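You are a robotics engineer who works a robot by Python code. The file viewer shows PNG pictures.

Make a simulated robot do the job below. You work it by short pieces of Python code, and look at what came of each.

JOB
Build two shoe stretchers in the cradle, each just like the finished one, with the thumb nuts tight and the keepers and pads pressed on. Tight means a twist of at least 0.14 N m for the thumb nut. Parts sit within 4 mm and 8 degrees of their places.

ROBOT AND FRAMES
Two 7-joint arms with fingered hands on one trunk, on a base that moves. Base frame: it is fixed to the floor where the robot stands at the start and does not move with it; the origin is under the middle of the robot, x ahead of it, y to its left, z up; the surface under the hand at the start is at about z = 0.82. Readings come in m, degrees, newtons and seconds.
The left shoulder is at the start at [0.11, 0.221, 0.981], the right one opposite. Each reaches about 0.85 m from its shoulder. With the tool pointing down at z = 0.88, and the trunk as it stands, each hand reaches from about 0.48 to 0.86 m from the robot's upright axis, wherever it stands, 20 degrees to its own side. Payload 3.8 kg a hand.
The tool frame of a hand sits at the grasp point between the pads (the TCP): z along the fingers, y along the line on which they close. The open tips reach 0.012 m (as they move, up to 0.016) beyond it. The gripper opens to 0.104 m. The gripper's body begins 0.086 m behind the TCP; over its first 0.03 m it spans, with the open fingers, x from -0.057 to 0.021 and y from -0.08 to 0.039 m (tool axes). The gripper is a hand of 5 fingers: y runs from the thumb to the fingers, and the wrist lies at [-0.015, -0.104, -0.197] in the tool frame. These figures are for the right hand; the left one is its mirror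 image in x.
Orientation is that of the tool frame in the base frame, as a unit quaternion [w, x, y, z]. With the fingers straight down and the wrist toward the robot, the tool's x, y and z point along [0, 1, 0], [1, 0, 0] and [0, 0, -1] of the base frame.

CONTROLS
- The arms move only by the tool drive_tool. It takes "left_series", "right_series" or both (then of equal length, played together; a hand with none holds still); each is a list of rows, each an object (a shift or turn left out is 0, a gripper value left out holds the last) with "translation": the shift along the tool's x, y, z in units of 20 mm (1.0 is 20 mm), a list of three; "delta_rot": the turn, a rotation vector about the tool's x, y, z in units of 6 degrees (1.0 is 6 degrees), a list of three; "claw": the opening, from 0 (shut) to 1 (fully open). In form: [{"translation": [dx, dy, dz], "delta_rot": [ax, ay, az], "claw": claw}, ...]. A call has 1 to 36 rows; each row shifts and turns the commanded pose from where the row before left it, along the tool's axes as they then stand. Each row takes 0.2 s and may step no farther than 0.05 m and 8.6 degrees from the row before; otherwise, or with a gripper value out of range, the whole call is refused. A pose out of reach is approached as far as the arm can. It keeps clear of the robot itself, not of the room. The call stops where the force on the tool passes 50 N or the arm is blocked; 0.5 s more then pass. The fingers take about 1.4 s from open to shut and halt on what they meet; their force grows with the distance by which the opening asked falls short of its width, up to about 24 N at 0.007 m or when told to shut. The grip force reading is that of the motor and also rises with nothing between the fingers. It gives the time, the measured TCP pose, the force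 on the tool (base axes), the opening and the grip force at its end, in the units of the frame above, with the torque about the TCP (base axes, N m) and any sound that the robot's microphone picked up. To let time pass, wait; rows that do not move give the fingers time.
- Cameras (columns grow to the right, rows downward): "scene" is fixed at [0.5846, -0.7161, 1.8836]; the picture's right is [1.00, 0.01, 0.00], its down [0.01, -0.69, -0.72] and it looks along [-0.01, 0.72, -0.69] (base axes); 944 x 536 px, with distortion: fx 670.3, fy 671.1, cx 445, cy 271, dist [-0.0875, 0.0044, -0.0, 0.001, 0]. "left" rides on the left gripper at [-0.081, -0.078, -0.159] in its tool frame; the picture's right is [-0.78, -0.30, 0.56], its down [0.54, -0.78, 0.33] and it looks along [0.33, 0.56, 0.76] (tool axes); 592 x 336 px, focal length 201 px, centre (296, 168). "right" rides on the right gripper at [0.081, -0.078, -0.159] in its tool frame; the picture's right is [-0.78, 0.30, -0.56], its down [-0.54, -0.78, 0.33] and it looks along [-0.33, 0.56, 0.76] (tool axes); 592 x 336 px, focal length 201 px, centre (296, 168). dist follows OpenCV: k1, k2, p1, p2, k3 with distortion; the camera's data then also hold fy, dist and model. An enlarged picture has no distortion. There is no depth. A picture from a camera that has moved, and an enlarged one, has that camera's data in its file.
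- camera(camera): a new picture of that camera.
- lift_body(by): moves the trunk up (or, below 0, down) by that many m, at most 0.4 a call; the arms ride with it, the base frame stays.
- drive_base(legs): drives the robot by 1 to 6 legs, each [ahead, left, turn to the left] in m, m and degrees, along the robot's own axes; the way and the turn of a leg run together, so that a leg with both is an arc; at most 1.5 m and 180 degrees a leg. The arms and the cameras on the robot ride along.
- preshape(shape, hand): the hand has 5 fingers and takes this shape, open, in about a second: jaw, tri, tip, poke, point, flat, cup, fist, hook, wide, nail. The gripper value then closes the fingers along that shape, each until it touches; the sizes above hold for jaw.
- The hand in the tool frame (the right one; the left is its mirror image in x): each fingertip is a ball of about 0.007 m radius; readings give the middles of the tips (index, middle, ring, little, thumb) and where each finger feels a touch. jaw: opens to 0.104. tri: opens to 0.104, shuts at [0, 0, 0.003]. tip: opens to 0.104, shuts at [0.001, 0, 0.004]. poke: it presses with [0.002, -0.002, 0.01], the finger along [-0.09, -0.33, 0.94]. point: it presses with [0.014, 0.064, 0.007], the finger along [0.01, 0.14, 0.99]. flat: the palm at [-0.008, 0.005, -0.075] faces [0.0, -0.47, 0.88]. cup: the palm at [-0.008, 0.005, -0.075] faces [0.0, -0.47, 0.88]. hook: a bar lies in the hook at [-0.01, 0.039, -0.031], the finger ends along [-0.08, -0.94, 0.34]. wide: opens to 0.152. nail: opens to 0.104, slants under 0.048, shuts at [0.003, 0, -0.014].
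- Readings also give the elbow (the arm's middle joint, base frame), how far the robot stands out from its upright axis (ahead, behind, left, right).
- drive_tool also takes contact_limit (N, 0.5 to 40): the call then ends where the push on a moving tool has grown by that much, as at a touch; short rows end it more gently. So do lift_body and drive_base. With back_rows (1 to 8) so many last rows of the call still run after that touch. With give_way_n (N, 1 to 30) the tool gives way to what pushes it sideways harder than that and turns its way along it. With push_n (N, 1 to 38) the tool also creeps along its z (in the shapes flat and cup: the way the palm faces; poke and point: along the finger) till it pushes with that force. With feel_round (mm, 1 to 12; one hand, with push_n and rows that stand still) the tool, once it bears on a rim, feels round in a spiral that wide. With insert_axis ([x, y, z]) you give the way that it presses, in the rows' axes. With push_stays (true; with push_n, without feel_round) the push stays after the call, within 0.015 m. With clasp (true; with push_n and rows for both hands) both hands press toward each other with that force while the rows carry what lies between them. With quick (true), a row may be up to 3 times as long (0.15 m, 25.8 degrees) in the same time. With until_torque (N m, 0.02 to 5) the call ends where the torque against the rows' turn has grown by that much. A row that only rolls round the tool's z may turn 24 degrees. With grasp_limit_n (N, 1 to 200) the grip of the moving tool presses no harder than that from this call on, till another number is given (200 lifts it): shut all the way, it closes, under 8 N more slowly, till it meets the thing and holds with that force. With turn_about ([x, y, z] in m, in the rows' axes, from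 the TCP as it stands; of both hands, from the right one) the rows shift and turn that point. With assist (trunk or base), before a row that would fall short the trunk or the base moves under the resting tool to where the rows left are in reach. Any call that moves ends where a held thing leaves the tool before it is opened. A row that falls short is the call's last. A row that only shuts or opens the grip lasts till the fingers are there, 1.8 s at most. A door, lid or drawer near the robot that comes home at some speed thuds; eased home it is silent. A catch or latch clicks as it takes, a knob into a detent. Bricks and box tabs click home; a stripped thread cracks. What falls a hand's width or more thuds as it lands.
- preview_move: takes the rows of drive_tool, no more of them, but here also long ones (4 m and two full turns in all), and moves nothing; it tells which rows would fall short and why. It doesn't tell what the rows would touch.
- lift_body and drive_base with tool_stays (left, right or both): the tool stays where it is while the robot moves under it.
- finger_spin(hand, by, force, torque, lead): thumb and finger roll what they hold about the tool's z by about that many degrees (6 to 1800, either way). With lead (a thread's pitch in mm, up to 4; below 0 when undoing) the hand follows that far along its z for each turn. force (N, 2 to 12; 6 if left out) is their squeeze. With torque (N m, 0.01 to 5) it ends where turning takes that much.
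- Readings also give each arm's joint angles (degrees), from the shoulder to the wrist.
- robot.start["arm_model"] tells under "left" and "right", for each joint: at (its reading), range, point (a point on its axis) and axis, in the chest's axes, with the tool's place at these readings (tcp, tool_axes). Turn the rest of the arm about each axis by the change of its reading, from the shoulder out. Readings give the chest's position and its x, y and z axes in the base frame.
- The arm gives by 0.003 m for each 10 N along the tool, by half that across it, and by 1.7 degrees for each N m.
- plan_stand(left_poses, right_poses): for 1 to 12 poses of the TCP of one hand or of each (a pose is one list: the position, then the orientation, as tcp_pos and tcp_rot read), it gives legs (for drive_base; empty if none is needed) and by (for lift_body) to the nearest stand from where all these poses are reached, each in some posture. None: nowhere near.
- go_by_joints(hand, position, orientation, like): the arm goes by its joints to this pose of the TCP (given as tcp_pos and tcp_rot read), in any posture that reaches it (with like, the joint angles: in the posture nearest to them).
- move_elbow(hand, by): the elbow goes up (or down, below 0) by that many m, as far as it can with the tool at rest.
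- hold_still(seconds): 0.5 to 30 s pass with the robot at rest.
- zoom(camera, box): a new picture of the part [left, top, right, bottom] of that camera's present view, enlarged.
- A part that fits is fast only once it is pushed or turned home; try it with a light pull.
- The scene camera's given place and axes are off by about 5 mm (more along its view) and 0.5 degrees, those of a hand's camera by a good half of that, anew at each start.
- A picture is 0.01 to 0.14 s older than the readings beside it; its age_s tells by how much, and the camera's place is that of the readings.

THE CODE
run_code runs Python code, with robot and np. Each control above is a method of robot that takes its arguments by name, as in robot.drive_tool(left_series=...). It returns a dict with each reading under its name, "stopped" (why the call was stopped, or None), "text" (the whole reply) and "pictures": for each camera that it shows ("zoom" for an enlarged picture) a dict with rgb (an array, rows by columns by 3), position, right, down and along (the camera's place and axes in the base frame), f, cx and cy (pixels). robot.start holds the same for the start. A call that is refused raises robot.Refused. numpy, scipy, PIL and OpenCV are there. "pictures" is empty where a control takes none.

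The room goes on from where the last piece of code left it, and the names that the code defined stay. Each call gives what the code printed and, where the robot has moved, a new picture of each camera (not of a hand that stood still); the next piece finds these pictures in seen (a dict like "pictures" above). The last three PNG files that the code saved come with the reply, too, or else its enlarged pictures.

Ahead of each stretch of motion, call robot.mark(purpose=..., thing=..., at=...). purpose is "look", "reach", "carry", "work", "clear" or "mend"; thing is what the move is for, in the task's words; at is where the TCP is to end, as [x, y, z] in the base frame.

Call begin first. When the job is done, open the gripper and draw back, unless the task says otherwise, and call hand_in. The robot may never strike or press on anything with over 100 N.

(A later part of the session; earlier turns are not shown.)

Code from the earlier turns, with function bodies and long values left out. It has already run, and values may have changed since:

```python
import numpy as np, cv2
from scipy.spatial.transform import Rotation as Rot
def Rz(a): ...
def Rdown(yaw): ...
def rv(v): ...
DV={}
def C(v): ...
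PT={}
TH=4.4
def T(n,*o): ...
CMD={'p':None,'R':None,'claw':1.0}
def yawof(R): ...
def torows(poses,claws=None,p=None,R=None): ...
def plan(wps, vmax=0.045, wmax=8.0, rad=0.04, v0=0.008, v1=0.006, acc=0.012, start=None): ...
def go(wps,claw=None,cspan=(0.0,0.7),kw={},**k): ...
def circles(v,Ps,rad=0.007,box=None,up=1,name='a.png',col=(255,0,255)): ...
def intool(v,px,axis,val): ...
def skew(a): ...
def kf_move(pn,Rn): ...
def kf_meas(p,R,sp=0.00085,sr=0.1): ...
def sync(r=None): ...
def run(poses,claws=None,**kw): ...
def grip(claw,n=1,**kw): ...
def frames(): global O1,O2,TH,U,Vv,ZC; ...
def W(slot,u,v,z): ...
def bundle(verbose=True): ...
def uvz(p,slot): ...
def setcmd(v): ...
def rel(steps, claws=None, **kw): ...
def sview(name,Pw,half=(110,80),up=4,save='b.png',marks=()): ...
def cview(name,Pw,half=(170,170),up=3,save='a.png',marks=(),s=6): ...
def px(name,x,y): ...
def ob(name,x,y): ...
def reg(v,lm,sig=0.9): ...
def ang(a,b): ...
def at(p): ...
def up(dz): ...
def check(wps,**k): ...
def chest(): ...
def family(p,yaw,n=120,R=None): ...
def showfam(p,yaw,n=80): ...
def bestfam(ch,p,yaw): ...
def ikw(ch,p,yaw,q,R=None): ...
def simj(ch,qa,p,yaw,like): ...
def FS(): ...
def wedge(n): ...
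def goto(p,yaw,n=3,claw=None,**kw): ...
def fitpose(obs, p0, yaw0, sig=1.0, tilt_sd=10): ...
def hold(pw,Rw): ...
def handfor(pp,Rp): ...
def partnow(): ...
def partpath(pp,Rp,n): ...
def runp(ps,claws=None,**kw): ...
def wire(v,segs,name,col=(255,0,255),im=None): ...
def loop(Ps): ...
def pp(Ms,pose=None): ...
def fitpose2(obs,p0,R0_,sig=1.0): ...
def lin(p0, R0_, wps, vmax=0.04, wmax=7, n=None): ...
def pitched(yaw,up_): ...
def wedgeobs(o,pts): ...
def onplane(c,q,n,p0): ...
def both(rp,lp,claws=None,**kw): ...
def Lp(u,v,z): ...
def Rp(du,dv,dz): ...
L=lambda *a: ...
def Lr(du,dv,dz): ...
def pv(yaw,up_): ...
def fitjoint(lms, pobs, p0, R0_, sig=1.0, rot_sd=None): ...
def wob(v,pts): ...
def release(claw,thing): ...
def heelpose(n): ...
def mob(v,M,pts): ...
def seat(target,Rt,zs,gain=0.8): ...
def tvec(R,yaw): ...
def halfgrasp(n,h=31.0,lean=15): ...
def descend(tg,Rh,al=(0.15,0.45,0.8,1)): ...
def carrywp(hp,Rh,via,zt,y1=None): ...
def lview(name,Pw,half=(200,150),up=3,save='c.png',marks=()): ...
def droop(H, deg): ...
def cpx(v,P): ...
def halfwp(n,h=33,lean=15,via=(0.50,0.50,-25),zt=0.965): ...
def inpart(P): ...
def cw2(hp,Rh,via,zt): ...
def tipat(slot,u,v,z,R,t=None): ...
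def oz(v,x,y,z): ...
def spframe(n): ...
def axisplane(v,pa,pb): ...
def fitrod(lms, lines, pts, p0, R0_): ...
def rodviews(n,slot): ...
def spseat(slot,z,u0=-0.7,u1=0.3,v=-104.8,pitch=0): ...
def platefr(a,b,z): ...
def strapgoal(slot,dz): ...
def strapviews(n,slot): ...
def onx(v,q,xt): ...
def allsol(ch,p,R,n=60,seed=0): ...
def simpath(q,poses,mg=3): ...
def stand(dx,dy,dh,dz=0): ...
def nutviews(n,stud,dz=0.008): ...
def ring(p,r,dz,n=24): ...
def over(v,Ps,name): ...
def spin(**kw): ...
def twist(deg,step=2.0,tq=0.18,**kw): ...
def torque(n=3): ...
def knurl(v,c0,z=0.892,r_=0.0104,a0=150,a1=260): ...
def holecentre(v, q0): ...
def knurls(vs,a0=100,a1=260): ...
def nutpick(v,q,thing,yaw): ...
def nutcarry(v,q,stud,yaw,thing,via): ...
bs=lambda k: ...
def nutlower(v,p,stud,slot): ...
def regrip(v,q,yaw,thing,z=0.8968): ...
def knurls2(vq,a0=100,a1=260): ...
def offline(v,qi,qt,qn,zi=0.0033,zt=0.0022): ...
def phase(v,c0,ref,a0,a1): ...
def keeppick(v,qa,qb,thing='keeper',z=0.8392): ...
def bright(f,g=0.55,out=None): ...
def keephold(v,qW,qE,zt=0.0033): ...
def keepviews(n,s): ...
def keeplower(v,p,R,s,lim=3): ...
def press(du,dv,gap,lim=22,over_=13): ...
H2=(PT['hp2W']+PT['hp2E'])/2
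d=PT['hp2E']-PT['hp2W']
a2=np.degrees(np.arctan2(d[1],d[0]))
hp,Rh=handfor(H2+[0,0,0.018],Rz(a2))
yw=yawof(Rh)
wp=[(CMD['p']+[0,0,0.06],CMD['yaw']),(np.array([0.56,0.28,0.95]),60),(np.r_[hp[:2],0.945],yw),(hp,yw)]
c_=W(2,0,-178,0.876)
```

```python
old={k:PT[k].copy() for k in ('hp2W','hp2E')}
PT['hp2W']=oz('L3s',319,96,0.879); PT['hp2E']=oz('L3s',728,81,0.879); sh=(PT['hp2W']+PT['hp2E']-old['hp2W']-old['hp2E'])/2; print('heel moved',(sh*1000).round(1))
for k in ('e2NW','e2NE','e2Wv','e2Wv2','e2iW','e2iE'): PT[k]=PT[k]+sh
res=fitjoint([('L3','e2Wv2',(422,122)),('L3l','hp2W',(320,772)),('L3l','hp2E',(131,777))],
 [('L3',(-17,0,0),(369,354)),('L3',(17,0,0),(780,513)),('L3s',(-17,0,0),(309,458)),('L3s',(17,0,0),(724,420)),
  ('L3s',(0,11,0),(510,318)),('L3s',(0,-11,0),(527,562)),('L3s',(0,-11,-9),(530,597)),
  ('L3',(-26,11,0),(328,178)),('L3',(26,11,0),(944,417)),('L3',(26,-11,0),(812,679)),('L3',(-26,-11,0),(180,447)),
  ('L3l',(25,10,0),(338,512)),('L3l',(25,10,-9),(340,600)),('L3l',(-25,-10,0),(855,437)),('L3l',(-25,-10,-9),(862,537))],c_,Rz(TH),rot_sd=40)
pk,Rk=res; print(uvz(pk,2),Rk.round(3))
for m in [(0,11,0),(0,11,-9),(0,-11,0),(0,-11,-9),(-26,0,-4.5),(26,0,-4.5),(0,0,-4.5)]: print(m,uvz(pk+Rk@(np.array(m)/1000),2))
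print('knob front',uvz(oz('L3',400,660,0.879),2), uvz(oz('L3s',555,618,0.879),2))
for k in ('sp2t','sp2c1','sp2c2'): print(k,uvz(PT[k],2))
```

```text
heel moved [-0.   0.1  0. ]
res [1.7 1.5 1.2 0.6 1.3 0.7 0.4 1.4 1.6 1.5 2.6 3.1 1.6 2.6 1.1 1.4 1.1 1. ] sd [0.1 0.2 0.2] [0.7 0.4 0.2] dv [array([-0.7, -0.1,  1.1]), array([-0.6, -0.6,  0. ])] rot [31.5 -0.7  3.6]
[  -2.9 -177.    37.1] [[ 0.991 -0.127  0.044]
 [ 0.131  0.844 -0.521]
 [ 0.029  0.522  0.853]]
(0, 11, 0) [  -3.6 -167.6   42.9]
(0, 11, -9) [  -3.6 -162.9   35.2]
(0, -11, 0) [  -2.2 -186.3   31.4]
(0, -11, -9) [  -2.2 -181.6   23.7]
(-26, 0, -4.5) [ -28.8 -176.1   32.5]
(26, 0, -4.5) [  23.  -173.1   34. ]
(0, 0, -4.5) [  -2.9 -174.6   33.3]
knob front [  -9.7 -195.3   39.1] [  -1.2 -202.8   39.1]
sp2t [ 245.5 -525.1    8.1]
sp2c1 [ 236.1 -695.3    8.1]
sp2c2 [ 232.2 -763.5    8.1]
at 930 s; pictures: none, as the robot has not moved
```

```python
def Rgr(Rk,al):
    y=Rk[:,0]; z=np.array([0,0,-1.]); z=z-y*(y@z); z/=np.linalg.norm(z); R=np.c_[np.cross(y,z),y,z]; return rv(y*np.radians(al))@R
cb=pk+Rk@np.array([0,0,-0.0042])
for al in (0,10):
    Rg=Rgr(Rk,al); tg=cb-Rg@np.array([0.0003,-0.0008,0.0035]); yg=yawof(Rg); print(al,uvz(tg,2),round(yg,1),Rg[:,2].round(2))
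    t_=Rg.T@(pk-tg); Rr=Rg.T@Rk; Rp=Rz(a2)@Rr.T; pp_=H2+[0,0,0.004]-Rp@t_; yp=yawof(Rp)
    def wpof(p,R): y=yawof(R); return (p,y,Rot.from_matrix(R@Rdown(y).T).as_rotvec(degrees=True))
    wp=[wpof(tg+[0,0,0.035],Rg),wpof(tg,Rg),wpof(tg+[0,0,0.03],Rg),wpof(pp_+[0,0,0.02],Rp),wpof(pp_,Rp)]
    print(wp[-1],check(wp))
    t=robot.preview_move(right_series=torows(plan(wp)))['text']; print(t[:600])
```

```text
0 [  -2.2 -175.    37.1] 7.5 [ 0.03  0.   -1.  ]
(array([0.5333, 0.6127, 0.8819]), 4.5241691641313935, array([-31.3643,  -2.4817,  -0.    ])) True
every row is in reach
right fingertips at the last pose, as now bent (base frame): [[0.54, 0.613, 0.876], [0.527, 0.63, 0.926], [0.525, 0.62, 0.942], [0.525, 0.614, 0.953], [0.524, 0.611, 0.879]]
10 [  -2.1 -175.6   36.9] 7.5 [ 0.01  0.18 -0.98]
(array([0.5334, 0.6122, 0.8822]), 4.5241691641313935, array([-21.3955,  -1.6929,  -0.    ])) True
every row is in reach
right fingertips at the last pose, as now bent (base frame): [[0.54, 0.613, 0.877], [0.528, 0.621, 0.929], [0.526, 0.609, 0.943], [0.526, 0.601, 0.953], [0.524, 0.611, 0.879]]
at 930 s; pictures: scene
```

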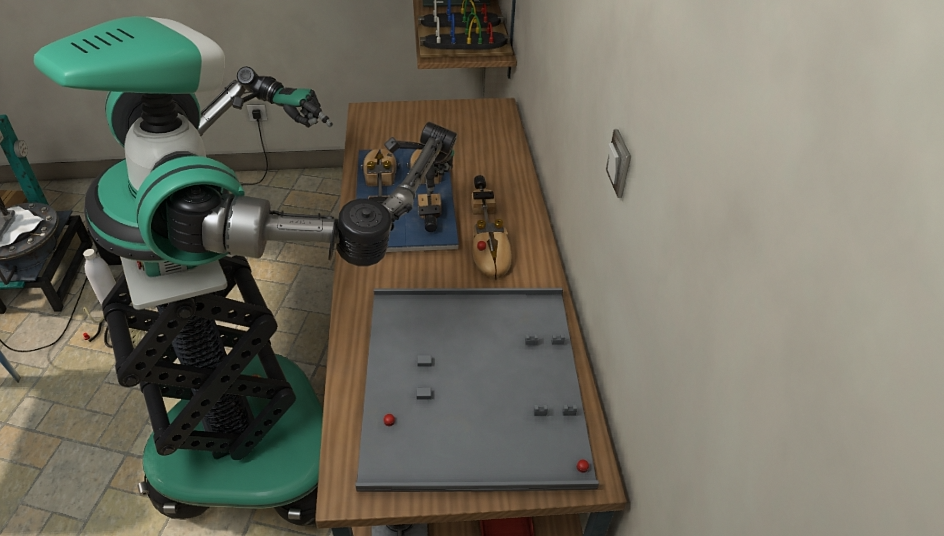

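```python
def wpof(p,R): y=yawof(R); return (p,y,tvec(R,y))
Rg=Rgr(Rk,7); tg=cb-Rg@np.array([0.0003,-0.0008,0.0035]); CMD['yaw']=yawof(CMD['R']); CMD['claw']=0.0
wp=[wpof(tg+[0,0,0.045],Rg),wpof(tg+[0,0,0.02],Rg)]
if check(wp):
    robot.mark(purpose='mend',thing='keeper',at=at(tg)); r=go(wp,claw=0.62,cspan=(0.0,0.45),rad=0.015); print(r['right_fingertips'])
    c_=cb+[0,0,0.008]; mk=[pk+Rk@np.array(m)/1000 for m in ((-17,0,0),(17,0,0),(-26,0,-4.5),(26,0,-4.5))]
    cview('L4',c_,(300,230),2,'a.png',marks=mk); bright('a.png',0.7); sview('L4s',c_,(140,100),4,'b.png',marks=mk); bright('b.png',0.7); lview('L4l',c_,(150,115),4,'c.png',marks=mk); bright('c.png',0.7)
```

```text
t 933.9 stop None | p [0.5335, 0.5701, 0.8975] yaw 7.3 tilt 7.2 F [0.0, 0.9, 0.8] M [0.0, -0.02, 0.01] w 0.0682 g 0.0 q [83.9, 32.5, -85.2, 98.6, 39.6, -82.2, 92.6] elb [0.4268, 0.1871, 1.1003]
    right joints allow a turn about the tool's z of: [110.0, -160.0]
    read-cmd mm [-0.6  2.   0.6] deg [-0.02 -0.19 -0.26]
[[0.0, 0.0395, 0.0052], [-0.0089, -0.0043, -0.0471], [-0.0246, -0.0072, -0.0548], [-0.0355, -0.008, -0.0623], [0.0004, -0.0399, 0.0028]]
at 934 s; pictures: scene, right, a.png, b.png, c.png
```

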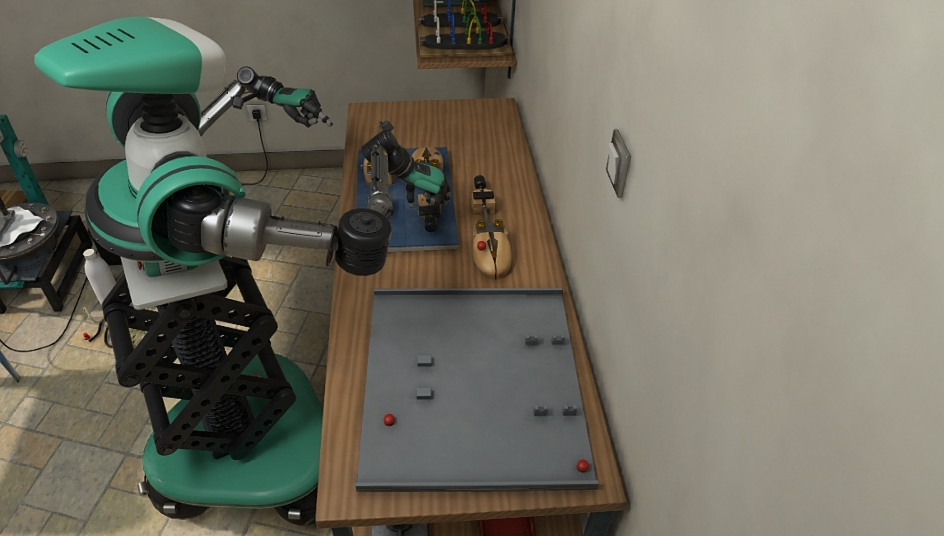

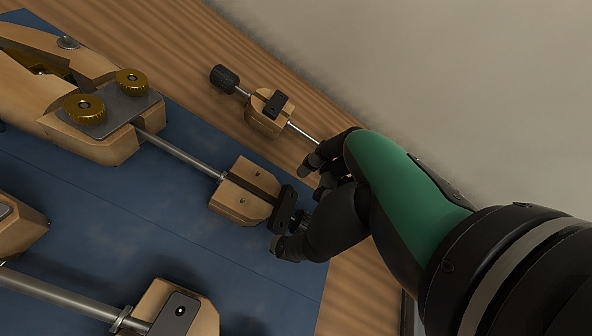

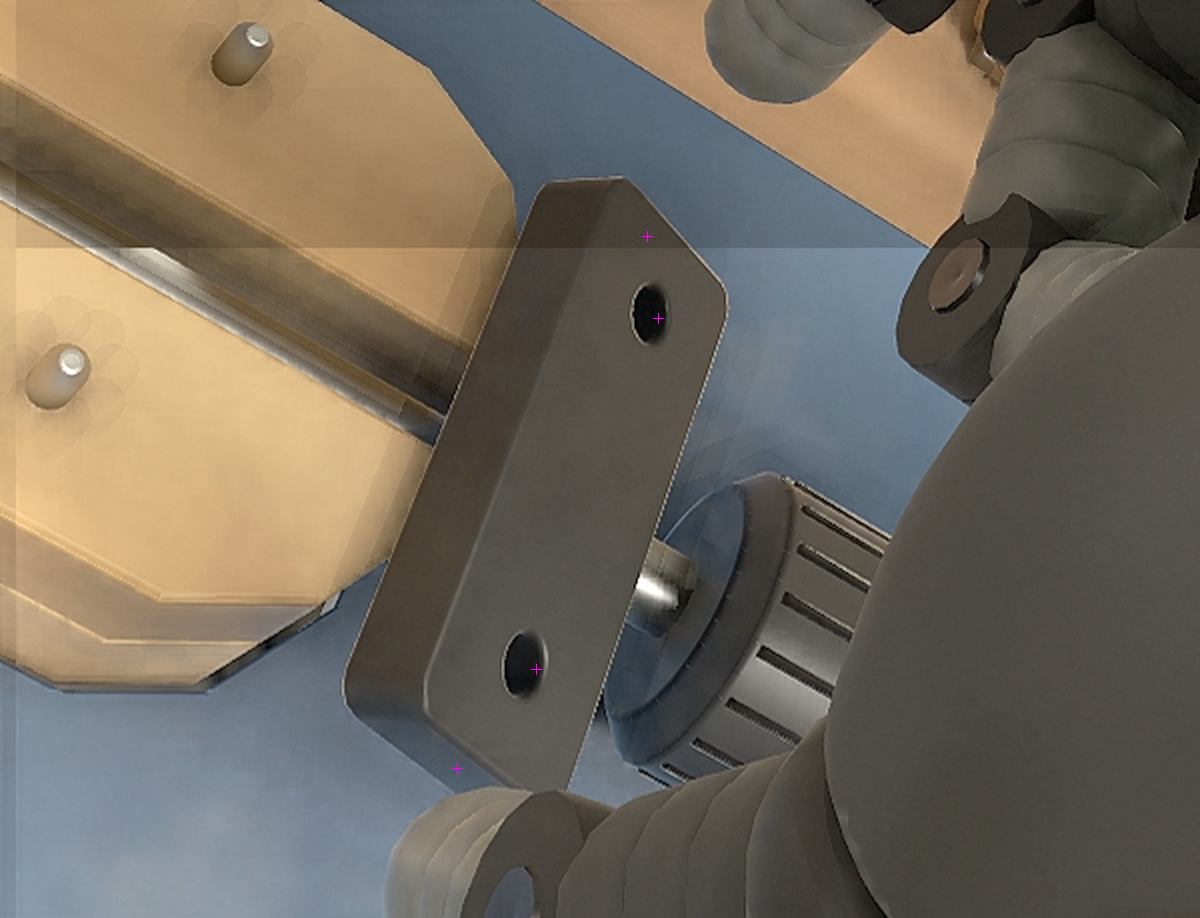

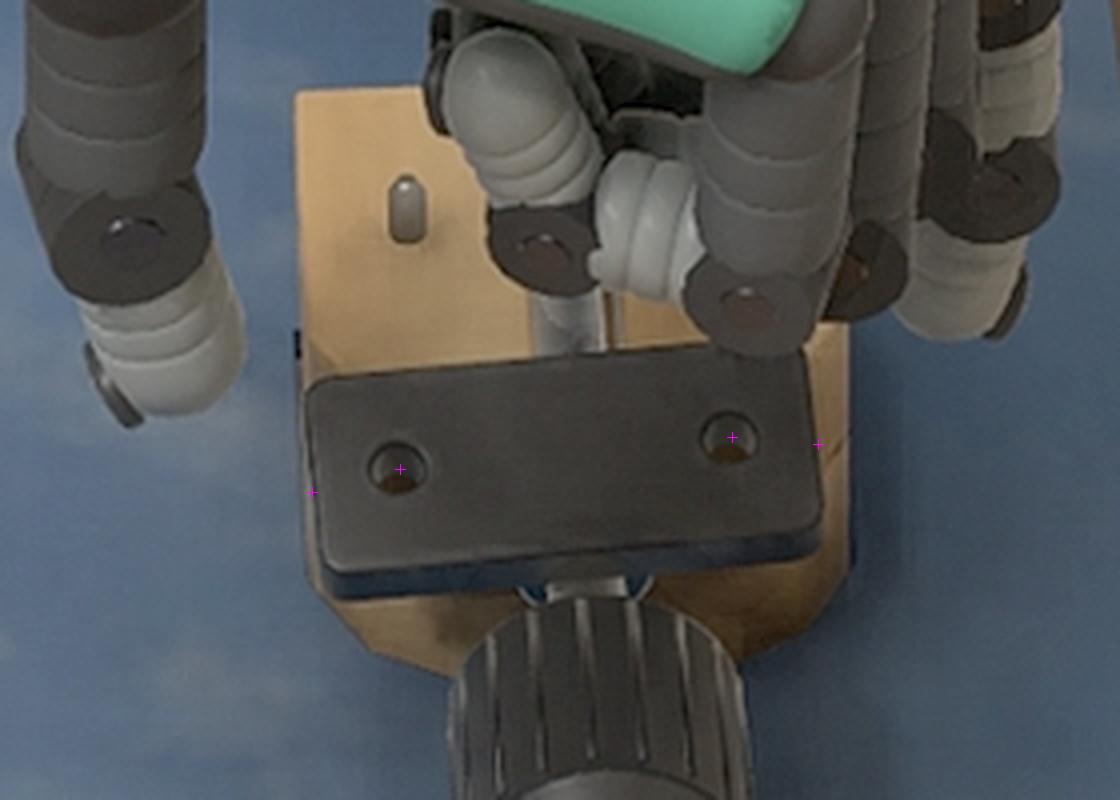

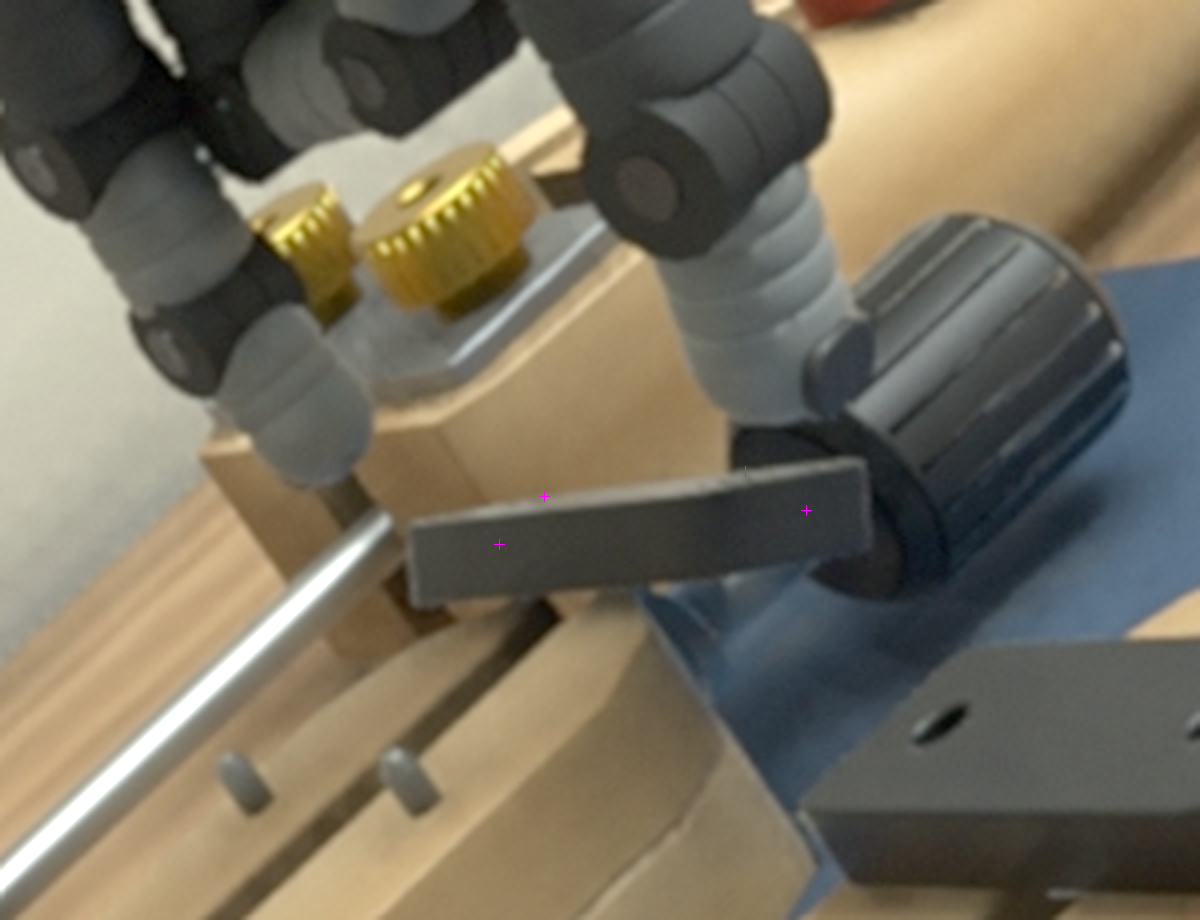

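```python
hW=pk+Rk@np.array([-0.017,0,0]); hE=pk+Rk@np.array([0.017,0,0])
pT,RT=C('L4')['T']
res=fitjoint([('L4',hW,(525,664)),('L4',hE,(651,314)),('L4','hp2W',(70,362)),('L4','hp2E',(257,36)),('L4l','hp2W',(396,756)),('L4l','hp2E',(230,760))],
  [('L4s',(0.4,-39.9,2.8),(175,345)),('L4s',(0,39.5,4.5),(958,275)),('L4l',(0.4,-39.9,2.8),(765,355)),('L4l',(0,39.5,4.5),(310,425)),('L4',(0.4,-39.9,2.8),(465,868)),('L4',(0,39.5,4.5),(775,35))],pT,RT,rot_sd=1.5)
ph,Rh_=res
print('read',uvz(pT,2),'fit',uvz(ph,2))
for m in ((0.4,-39.9,2.8),(0,39.5,4.5)): print('tip in keeper frame',(Rk.T@(ph+Rh_@np.array(m)/1000-pk)*1000).round(1), uvz(ph+Rh_@np.array(m)/1000,2))
```

```text
res [1.2 1.  0.8 1.2 1.1 1.  2.  1.6 1.3 2.3 2.1 2.6] sd [0.2 0.2 0.2] [1.5 0.3 0.2] dv [array([-0.7, -0.5,  1.6]), array([ 0.1, -0.5, -0. ])] rot [-122.2 -127.1  -10. ]
read [  -2.5 -173.6   57.7] fit [  -2.  -173.9   56.2]
tip in keeper frame [-38.3  12.1  11.1] [ -41.8 -174.7   51.8]
tip in keeper frame [41.1 10.2 11.4] [  37.6 -171.9   53.3]
at 934 s; pictures: none, as the robot has not moved
```

```python
setcmd('L4'); CMD['yaw']=yawof(CMD['R'])
r=rel([(-0.6,-1.1,-5.5),(-0.8,-1.5,-12),(-0.8,-1.5,-16.8),(-0.8,-1.5,-19)],claws=[0.62,0.6,0.58,0.58])
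if not r['stopped'] and 'right_touch' not in r:
    r=grip(0,2,grasp_limit_n=12)
c_=cb; mk=[pk+Rk@np.array(m)/1000 for m in ((-17,0,0),(17,0,0),(-26,0,-4.5),(26,0,-4.5))]
cview('L5',c_,(300,230),2,'a.png',marks=mk); bright('a.png',0.7); sview('L5s',c_,(140,100),4,'b.png',marks=mk); bright('b.png',0.7); lview('L5l',c_,(150,115),4,'c.png',marks=mk); bright('c.png',0.7)
```

```text
t 935.2 stop None | p [0.5324, 0.5657, 0.8772] yaw 7.3 tilt 7.2 F [-0.7, 0.1, 0.1] M [-0.01, 0.04, 0.02] w 0.0595 g 0.0 q [82.0, 32.6, -86.0, 98.1, 37.6, -80.7, 93.4] elb [0.4266, 0.1872, 1.0887]
    right joints allow a turn about the tool's z of: [110.0, -160.0]
    read-cmd mm [ 0.2 -2.2 -3.1] deg [ 0.04 -0.06 -0.13]
t 936.7 stop None | p [0.5323, 0.5657, 0.8774] yaw 7.3 tilt 7.2 F [-0.1, 0.0, 0.7] M [0.0, -0.01, -0.01] w 0.0458 g 12.0 q [82.0, 32.6, -86.0, 98.1, 37.6, -80.7, 93.4] elb [0.4266, 0.1872, 1.0887]
    left_mean force: [0.15, 0.04, 0.19]
    right_mean force: [-0.03, 0.14, 0.17]
    right_touch: [[0.0007, 0.0251, 0.0041], -, -, -, [-0.0002, -0.0276, 0.0034]]
    right joints allow a turn about the tool's z of: [110.0, -160.0]
    tips [0.0, 0.0298, 0.0043] [0.0002, -0.0321, 0.0021]
at 937 s; pictures: scene, right, a.png, b.png, c.png
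```

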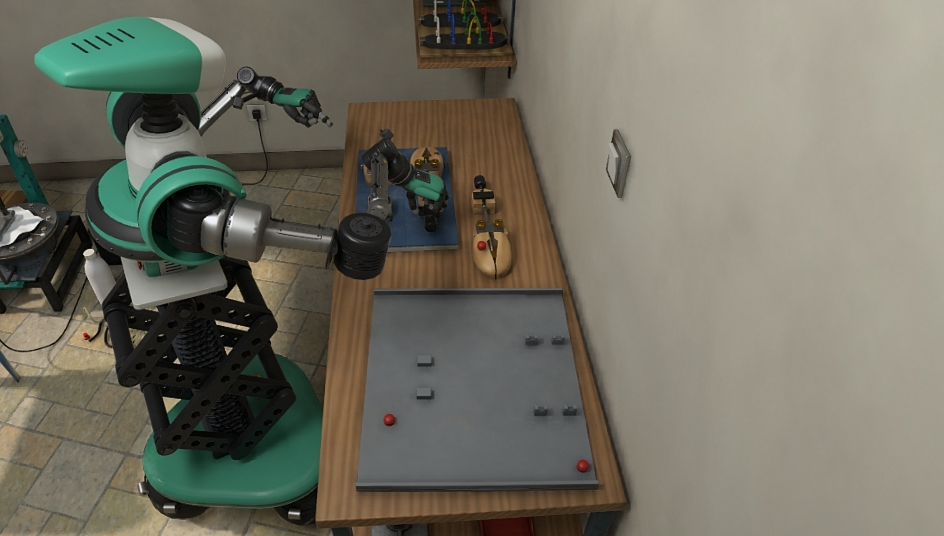

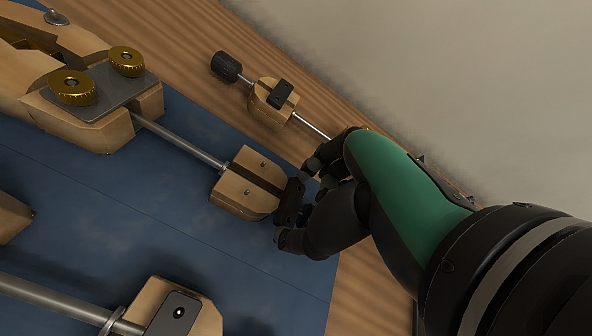

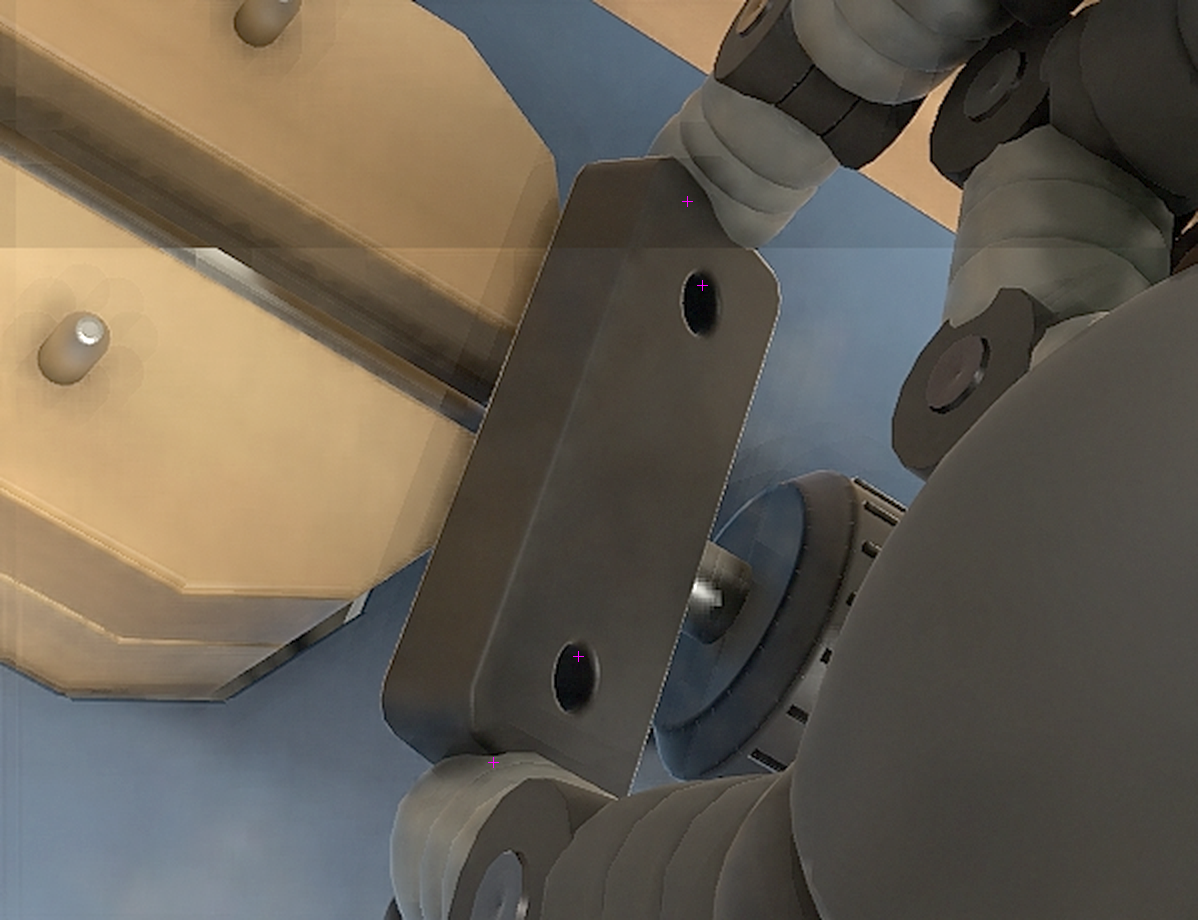

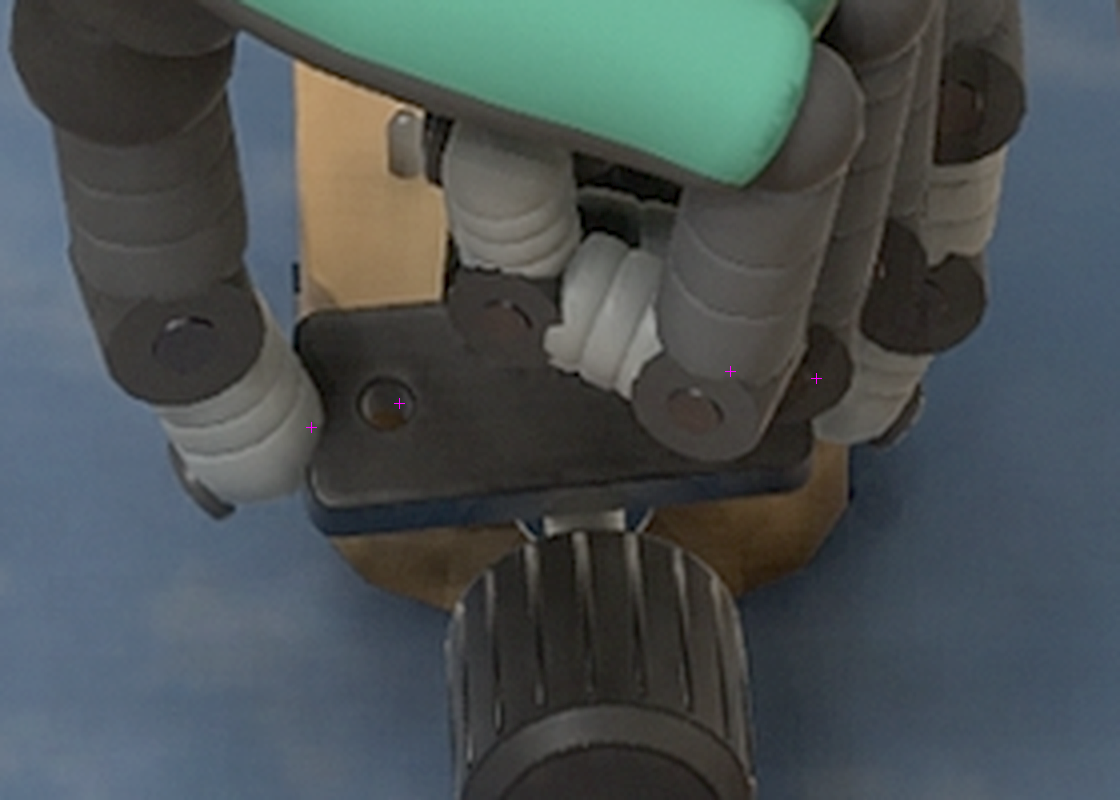

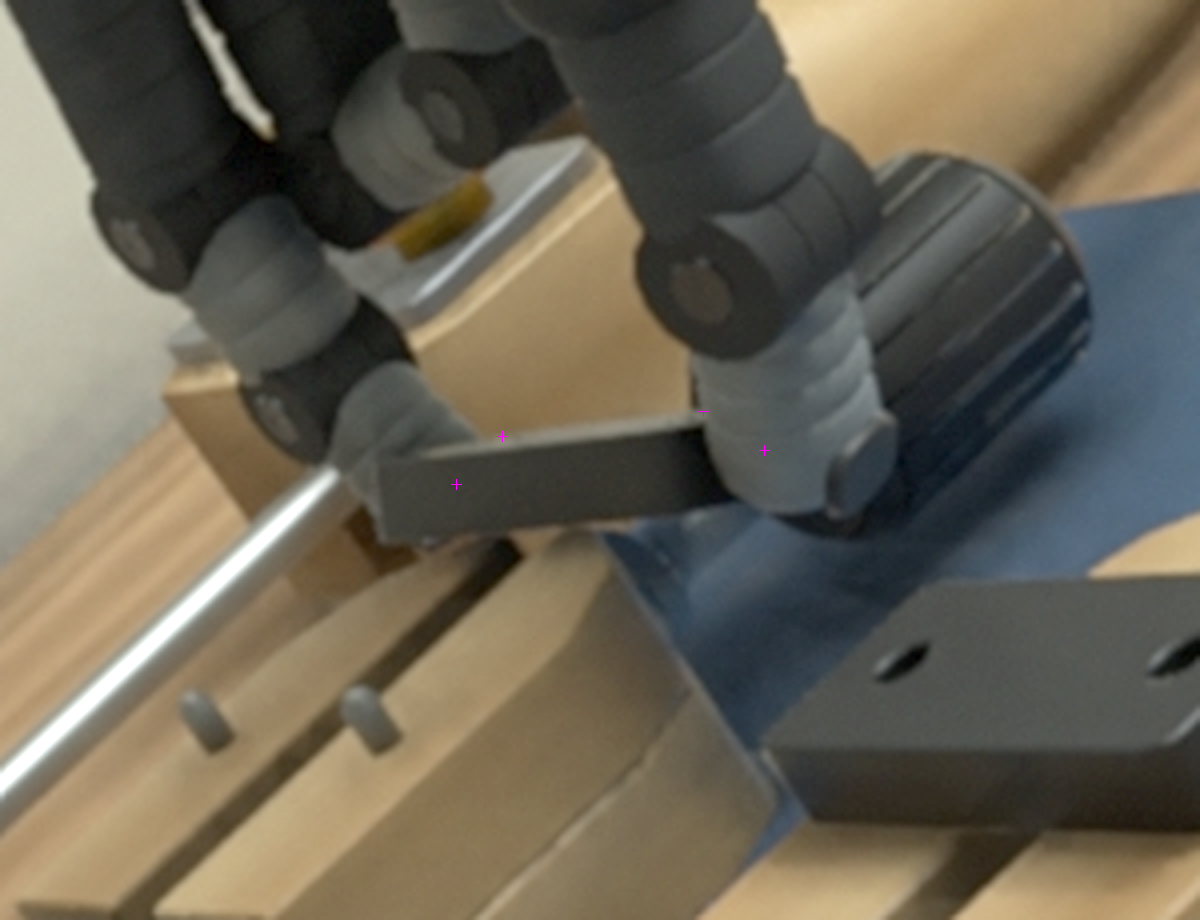

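```python
res=fitjoint([('L5','hp2W',(88,330)),('L5','e2Wv2',(186,590)),('L5l','hp2W',(357,695)),('L5l','hp2E',(190,698))],
 [('L5',(-17,0,0),(577,677)),('L5',(17,0,0),(701,303)),('L5s',(-17,0,0),(386,404)),
  ('L5',(-25,10,-9),(383,703)),('L5',(25,10,-9),(583,166)),('L5',(25,-10,0),(779,290)),
  ('L5s',(-25,10,0),(300,318)),('L5s',(-25,-10,0),(316,502)),('L5s',(25,-10,-9),(806,484)),
  ('L5l',(25,10,0),(378,459)),('L5l',(25,10,-9),(382,543))],pk,Rk,rot_sd=3)
pk2,Rk2=res; print(uvz(pk2,2))
pT,RT=C('L5')['T']; print(uvz(pT,2), DV['L5'][:3]*1000)
for m in ((0.7,25.1,4.1),(-0.2,-27.6,3.4),(0,29.8,4.3),(0.2,-32.1,2.6)): print((Rk2.T@(pT+RT@np.array(m)/1000-pk2)*1000).round(1))
```

```text
res [35.  45.   6.2  6.   2.7  3.   4.1  1.9  4.3  0.9  2.7  5.   3.9  6.4  7.3] sd [0.1 0.1 0.2] [0.8 0.4 0.2] dv [array([-0.4, -3.1,  9.1]), array([-0.8, -0.6,  0.9])] rot [27.5 -0.5  4.8]
[  -2.8 -181.8   41.8]
[  -4.3 -179.9   46.7] [-0.4066 -3.1104  9.0661]
[23.9  3.  -0.5]
[-28.8   3.    0.2]
[28.6  2.3 -0.4]
[-33.3   3.7   0.7]
at 937 s; pictures: none, as the robot has not moved
```

```python
DV.pop('L5',None); DV.pop('L5l',None)
res=fitjoint([('L5','hp2W',(88,330)),('L5','e2Wv',(186,590)),('L5','e2Wv2',(352,598)),('L5l','hp2W',(357,695)),('L5l','hp2E',(190,698))],
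 [('L5',(-17,0,0),(577,677)),('L5',(17,0,0),(701,303)),('L5s',(-17,0,0),(386,404)),
  ('L5',(-25,10,-9),(383,703)),('L5',(25,10,-9),(583,166)),('L5',(25,-10,0),(779,290)),
  ('L5s',(-25,10,0),(300,318)),('L5s',(-25,-10,0),(316,502)),('L5s',(25,-10,-9),(806,484)),
  ('L5l',(25,10,0),(378,459)),('L5l',(25,10,-9),(382,543))],pk,Rk,rot_sd=3)
pk2,Rk2=res; print(uvz(pk2,2))
pT,RT=C('L5')['T']; print(uvz(pT,2), DV['L5'][:3]*1000)
for m in ((0.7,25.1,4.1),(-0.2,-27.6,3.4),(0,29.8,4.3),(0.2,-32.1,2.6)): print((Rk2.T@(pT+RT@np.array(m)/1000-pk2)*1000).round(1))
```

```text
res [0.8 1.3 1.1 0.9 0.1 1.4 0.2 0.7 1.9 1.3 0.6 0.3 1.  0.5 0.2 1.1] sd [0.1 0.1 0.2] [0.8 0.3 0.2] dv [array([-0.2,  0.8,  1.1]), array([-0.1, -0.4,  0.1])] rot [31.8 -0.4  3.7]
[  -4.  -177.    37.3]
[  -3.9 -176.    38.7] [-0.2193  0.7743  1.0561]
[25.4  0.5 -3.2]
[-27.3   0.   -2.6]
[30.1 -0.3 -3. ]
[-31.8   0.7  -2.1]
at 937 s; pictures: none, as the robot has not moved
```

```python
setcmd('L5'); CMD['yaw']=yawof(CMD['R']); hold(pk2,Rk2); H2=(PT['hp2W']+PT['hp2E'])/2; d=PT['hp2E']-PT['hp2W']; a2=np.degrees(np.arctan2(d[1],d[0]))
hp,Rh=handfor(H2+[0,0,0.017],Rz(a2)); w=cv2.Rodrigues(Rh@CMD['R'].T)[0].ravel()
wp=[wpof(CMD['p']+[0,0,0.022],rv(w*0.2)@CMD['R']),wpof(hp+[0,-0.004,0.008],Rh),wpof(hp,Rh)]; print(wp)
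if check(wp,vmax=0.02):
    robot.mark(purpose='mend',thing='keeper',at=at(hp)); r=go(wp,vmax=0.02,v0=0.004,acc=0.006,rad=0.012,wmax=6); print(r['right_fingertips']); keepviews('L6',2)
```

```text
[(array([0.5324, 0.5674, 0.9006]), 6.76470895565052, array([ 0.7378, -1.3031,  0.007 ])), (array([0.5328, 0.6088, 0.9046]), 4.199414429289646, array([-24.7109,  -2.2872,  -0.1037])), (array([0.5328, 0.6128, 0.8966]), 4.199414429289646, array([-24.7109,  -2.2872,  -0.1037]))]
t 939.0 stop None | p [0.5336, 0.6126, 0.8947] yaw 4.2 tilt 24.8 F [-1.1, -0.1, 0.2] M [0.01, 0.0, 0.02] w 0.0457 g 12.1 q [89.9, -1.0, -93.0, 56.4, 44.4, -99.9, 72.9] elb [0.3761, 0.3494, 1.1172]
    right_touch: [[-0.0004, 0.0249, 0.0036], -, -, -, [-0.0003, -0.0271, 0.0028]]
    right joints allow a turn about the tool's z of: [30.0, -110.0]
    read-cmd mm [ 0.8 -0.2 -1.9] deg [0.02 0.16 0.02]
[[0.0, 0.0298, 0.0043], [-0.0086, -0.0027, -0.0598], [-0.0255, -0.0043, -0.0663], [-0.0377, -0.0057, -0.0717], [0.0002, -0.0321, 0.0021]]
at 939 s; pictures: scene, right, a.png, b.png, c.png
```

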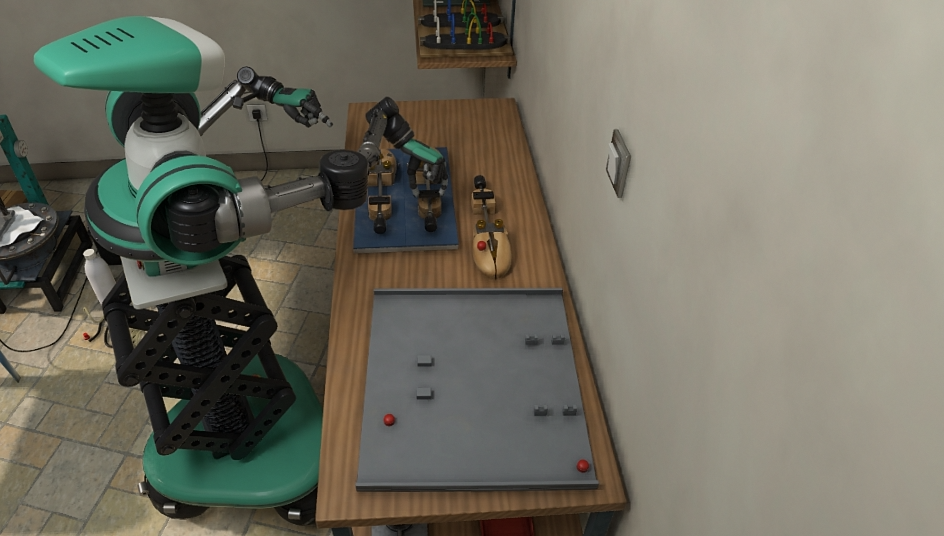

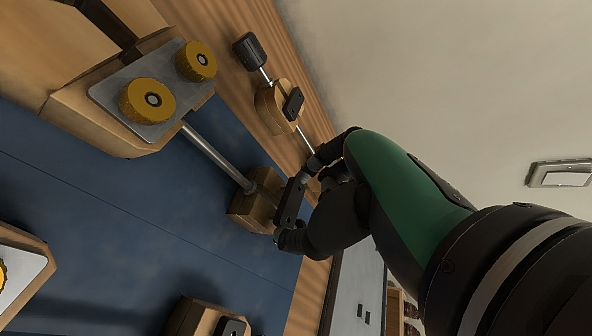

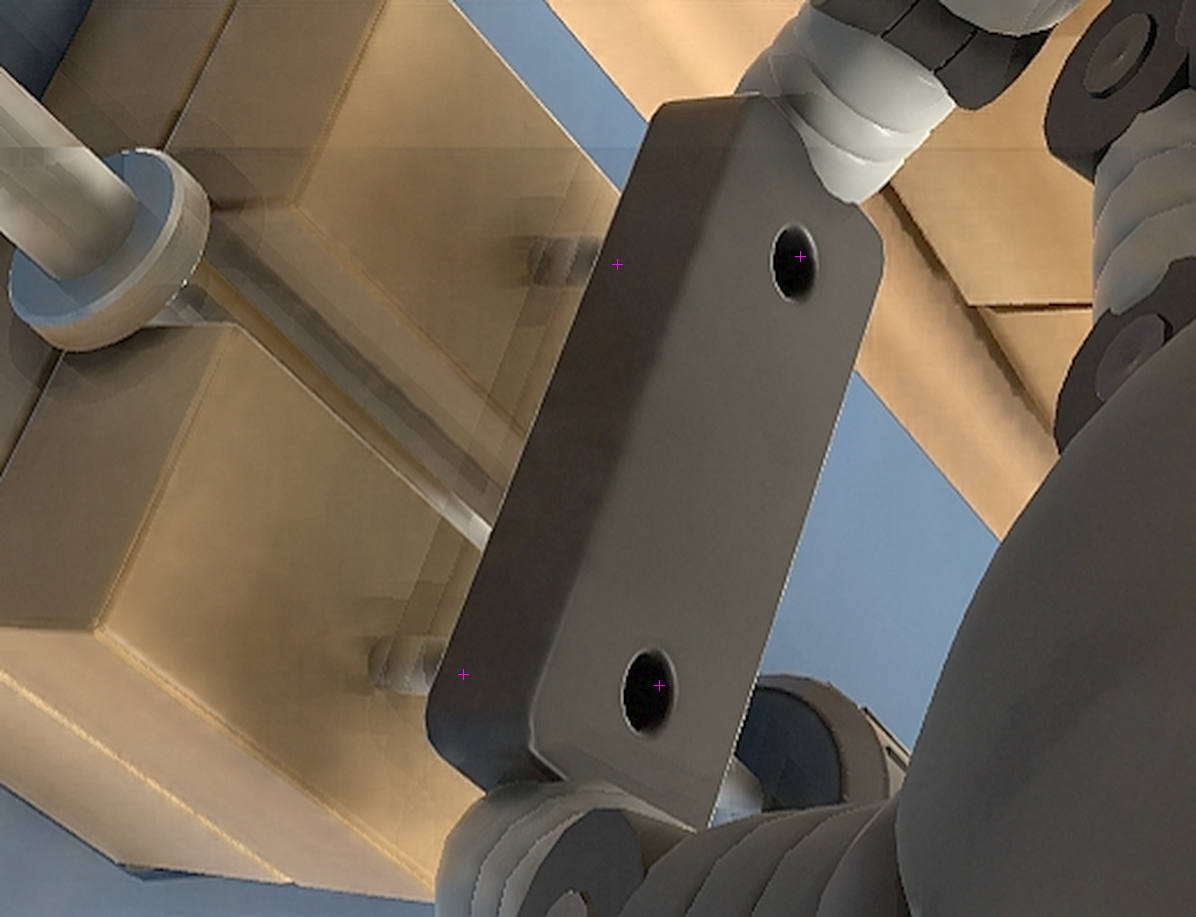

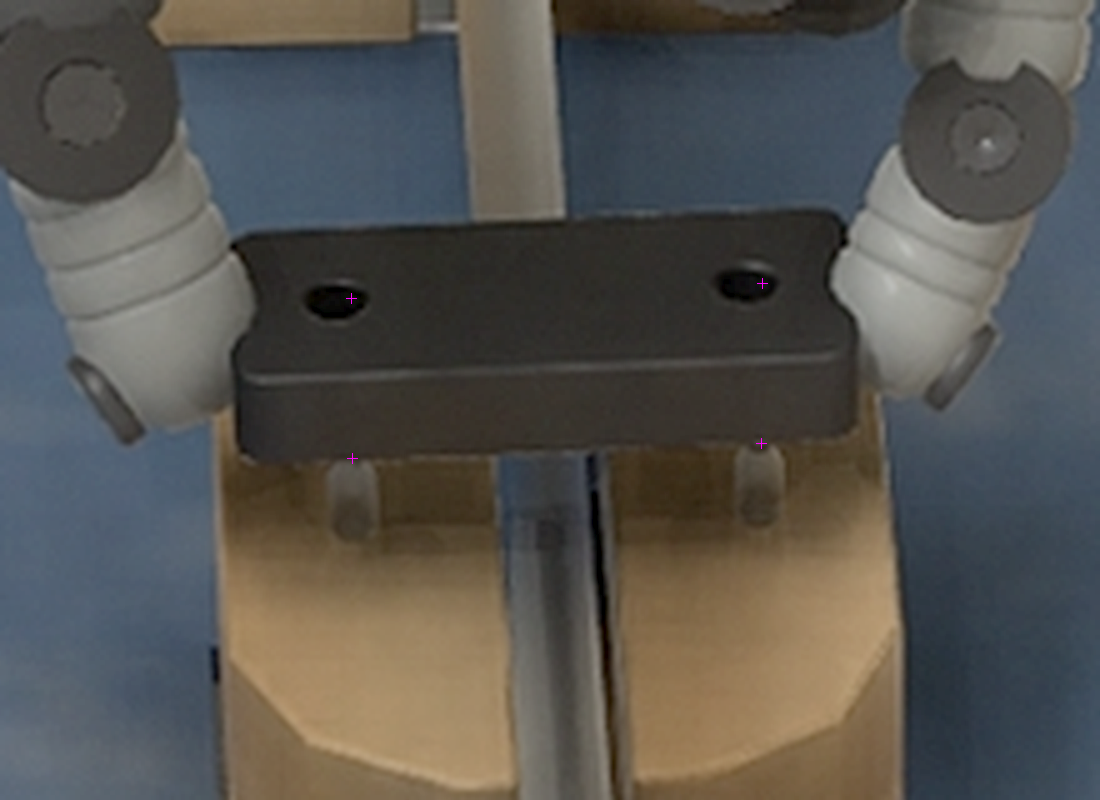

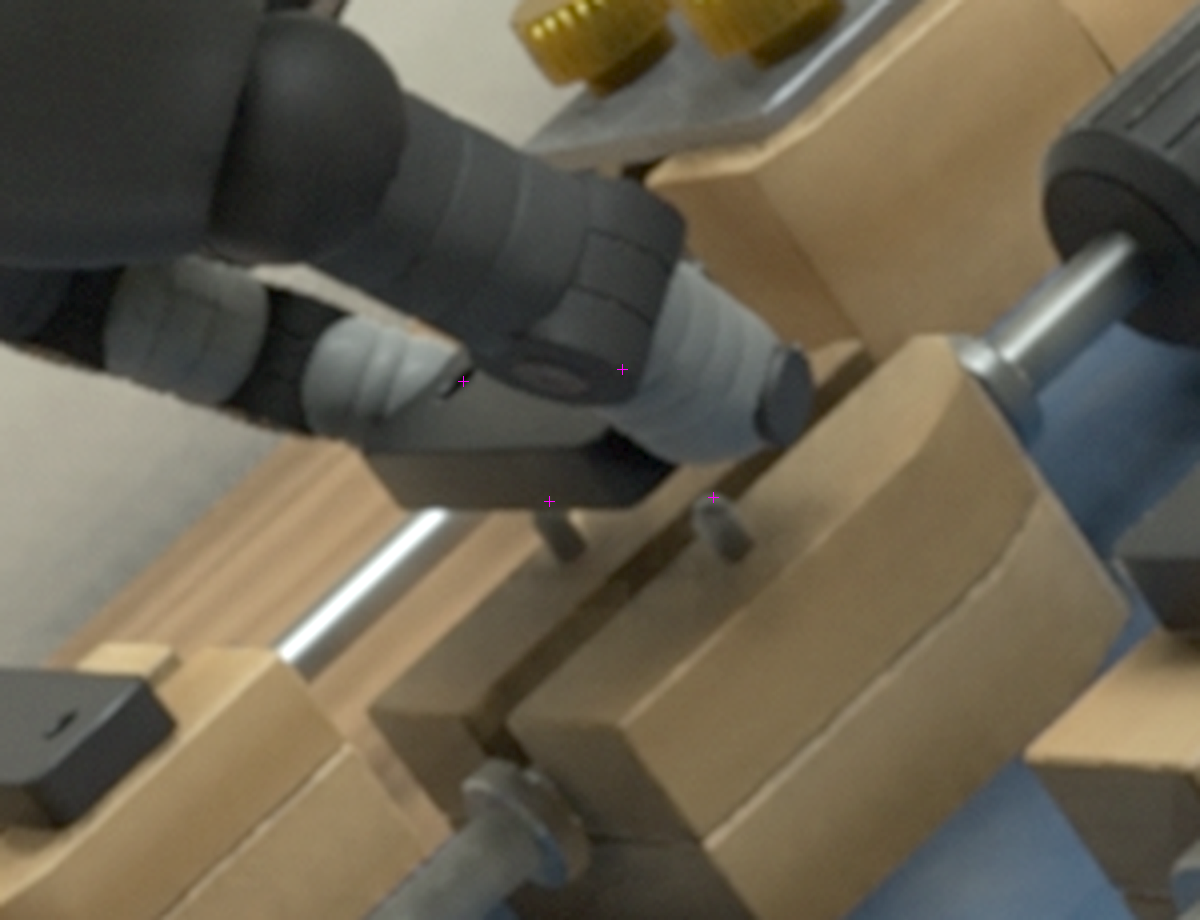

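```python
p0,R0_=partnow()
res=fitjoint([('L6','e2NW',(100,631)),('L6','e2iW',(234,324)),('L6','e2iE',(299,205)),('L6l','hp2W',(708,501)),('L6l','e2NW',(624,727)),('L6l','e2iW',(508,720)),('L6l','e2NE',(368,712))],
 [('L6',(-17,0,0),(649,693)),('L6',(17,0,0),(795,263)),('L6',(-25,10,-9),(428,728)),('L6',(25,10,-9),(664,105)),('L6',(25,-10,0),(884,250)),
  ('L6s',(-17,0,0),(336,299)),('L6s',(17,0,0),(747,282)),('L6s',(0,-11,0),(547,362)),('L6s',(0,-11,-9),(548,451)),('L6s',(0,11,0),(540,220)),
  ('L6l',(25,10,0),(366,452)),('L6l',(25,10,-9),(402,507)),('L6l',(17,0,0),(455,383))],p0,R0_,rot_sd=3)
p,R=res
for m,k in (((-17,0,-9),'hp2W'),((17,0,-9),'hp2E')): print(k,uvz(p+R@(np.array(m)/1000),2)-uvz(PT[k],2))
```

```text
res [0.2 1.8 2.  0.7 0.5 0.6 0.4 1.9 0.7 1.8 1.3 0.9 0.5 0.1 1.3 1.2 2.  1.8 1.8 1.3] sd [0.1 0.2 0.1] [0.7 0.3 0.3] dv [array([-0.8,  0.4,  0.3]), array([-0.1, -0.3, -0.1])] rot [-0.5  0.  -0.1]
hp2W [-1.   0.2  7.5]
hp2E [-1.   0.1  7.5]
at 939 s; pictures: none, as the robot has not moved
```

```python
robot.mark(purpose='carry',thing='keeper',at=at(H2+[0,0,0.003]))
r=keeplower('L6',p,R,2); keepviews('L7',2)
```

```text
corr [  1.   -0.2 -16.5] 0.1 gap 7.5
t 941.2 stop None | p [0.5345, 0.6126, 0.8802] yaw 4.3 tilt 24.8 F [-1.1, 0.1, 1.1] M [0.0, 0.0, 0.01] w 0.0454 g 12.5 q [88.4, -1.6, -93.5, 54.8, 43.5, -98.3, 73.2] elb [0.3696, 0.3503, 1.1142]
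    right_touch: [[0.0008, 0.025, 0.0037], -, -, -, [-0.0011, -0.0269, 0.003]]
    right joints allow a turn about the tool's z of: [20.0, -110.0]
    read-cmd mm [1.3 0.2 0.1] deg [ 0.06 -0.12 -0.15]
keeper top [  -0.1 -132.3   40.1]
at 941 s; pictures: scene, right, a.png, b.png, c.png
```

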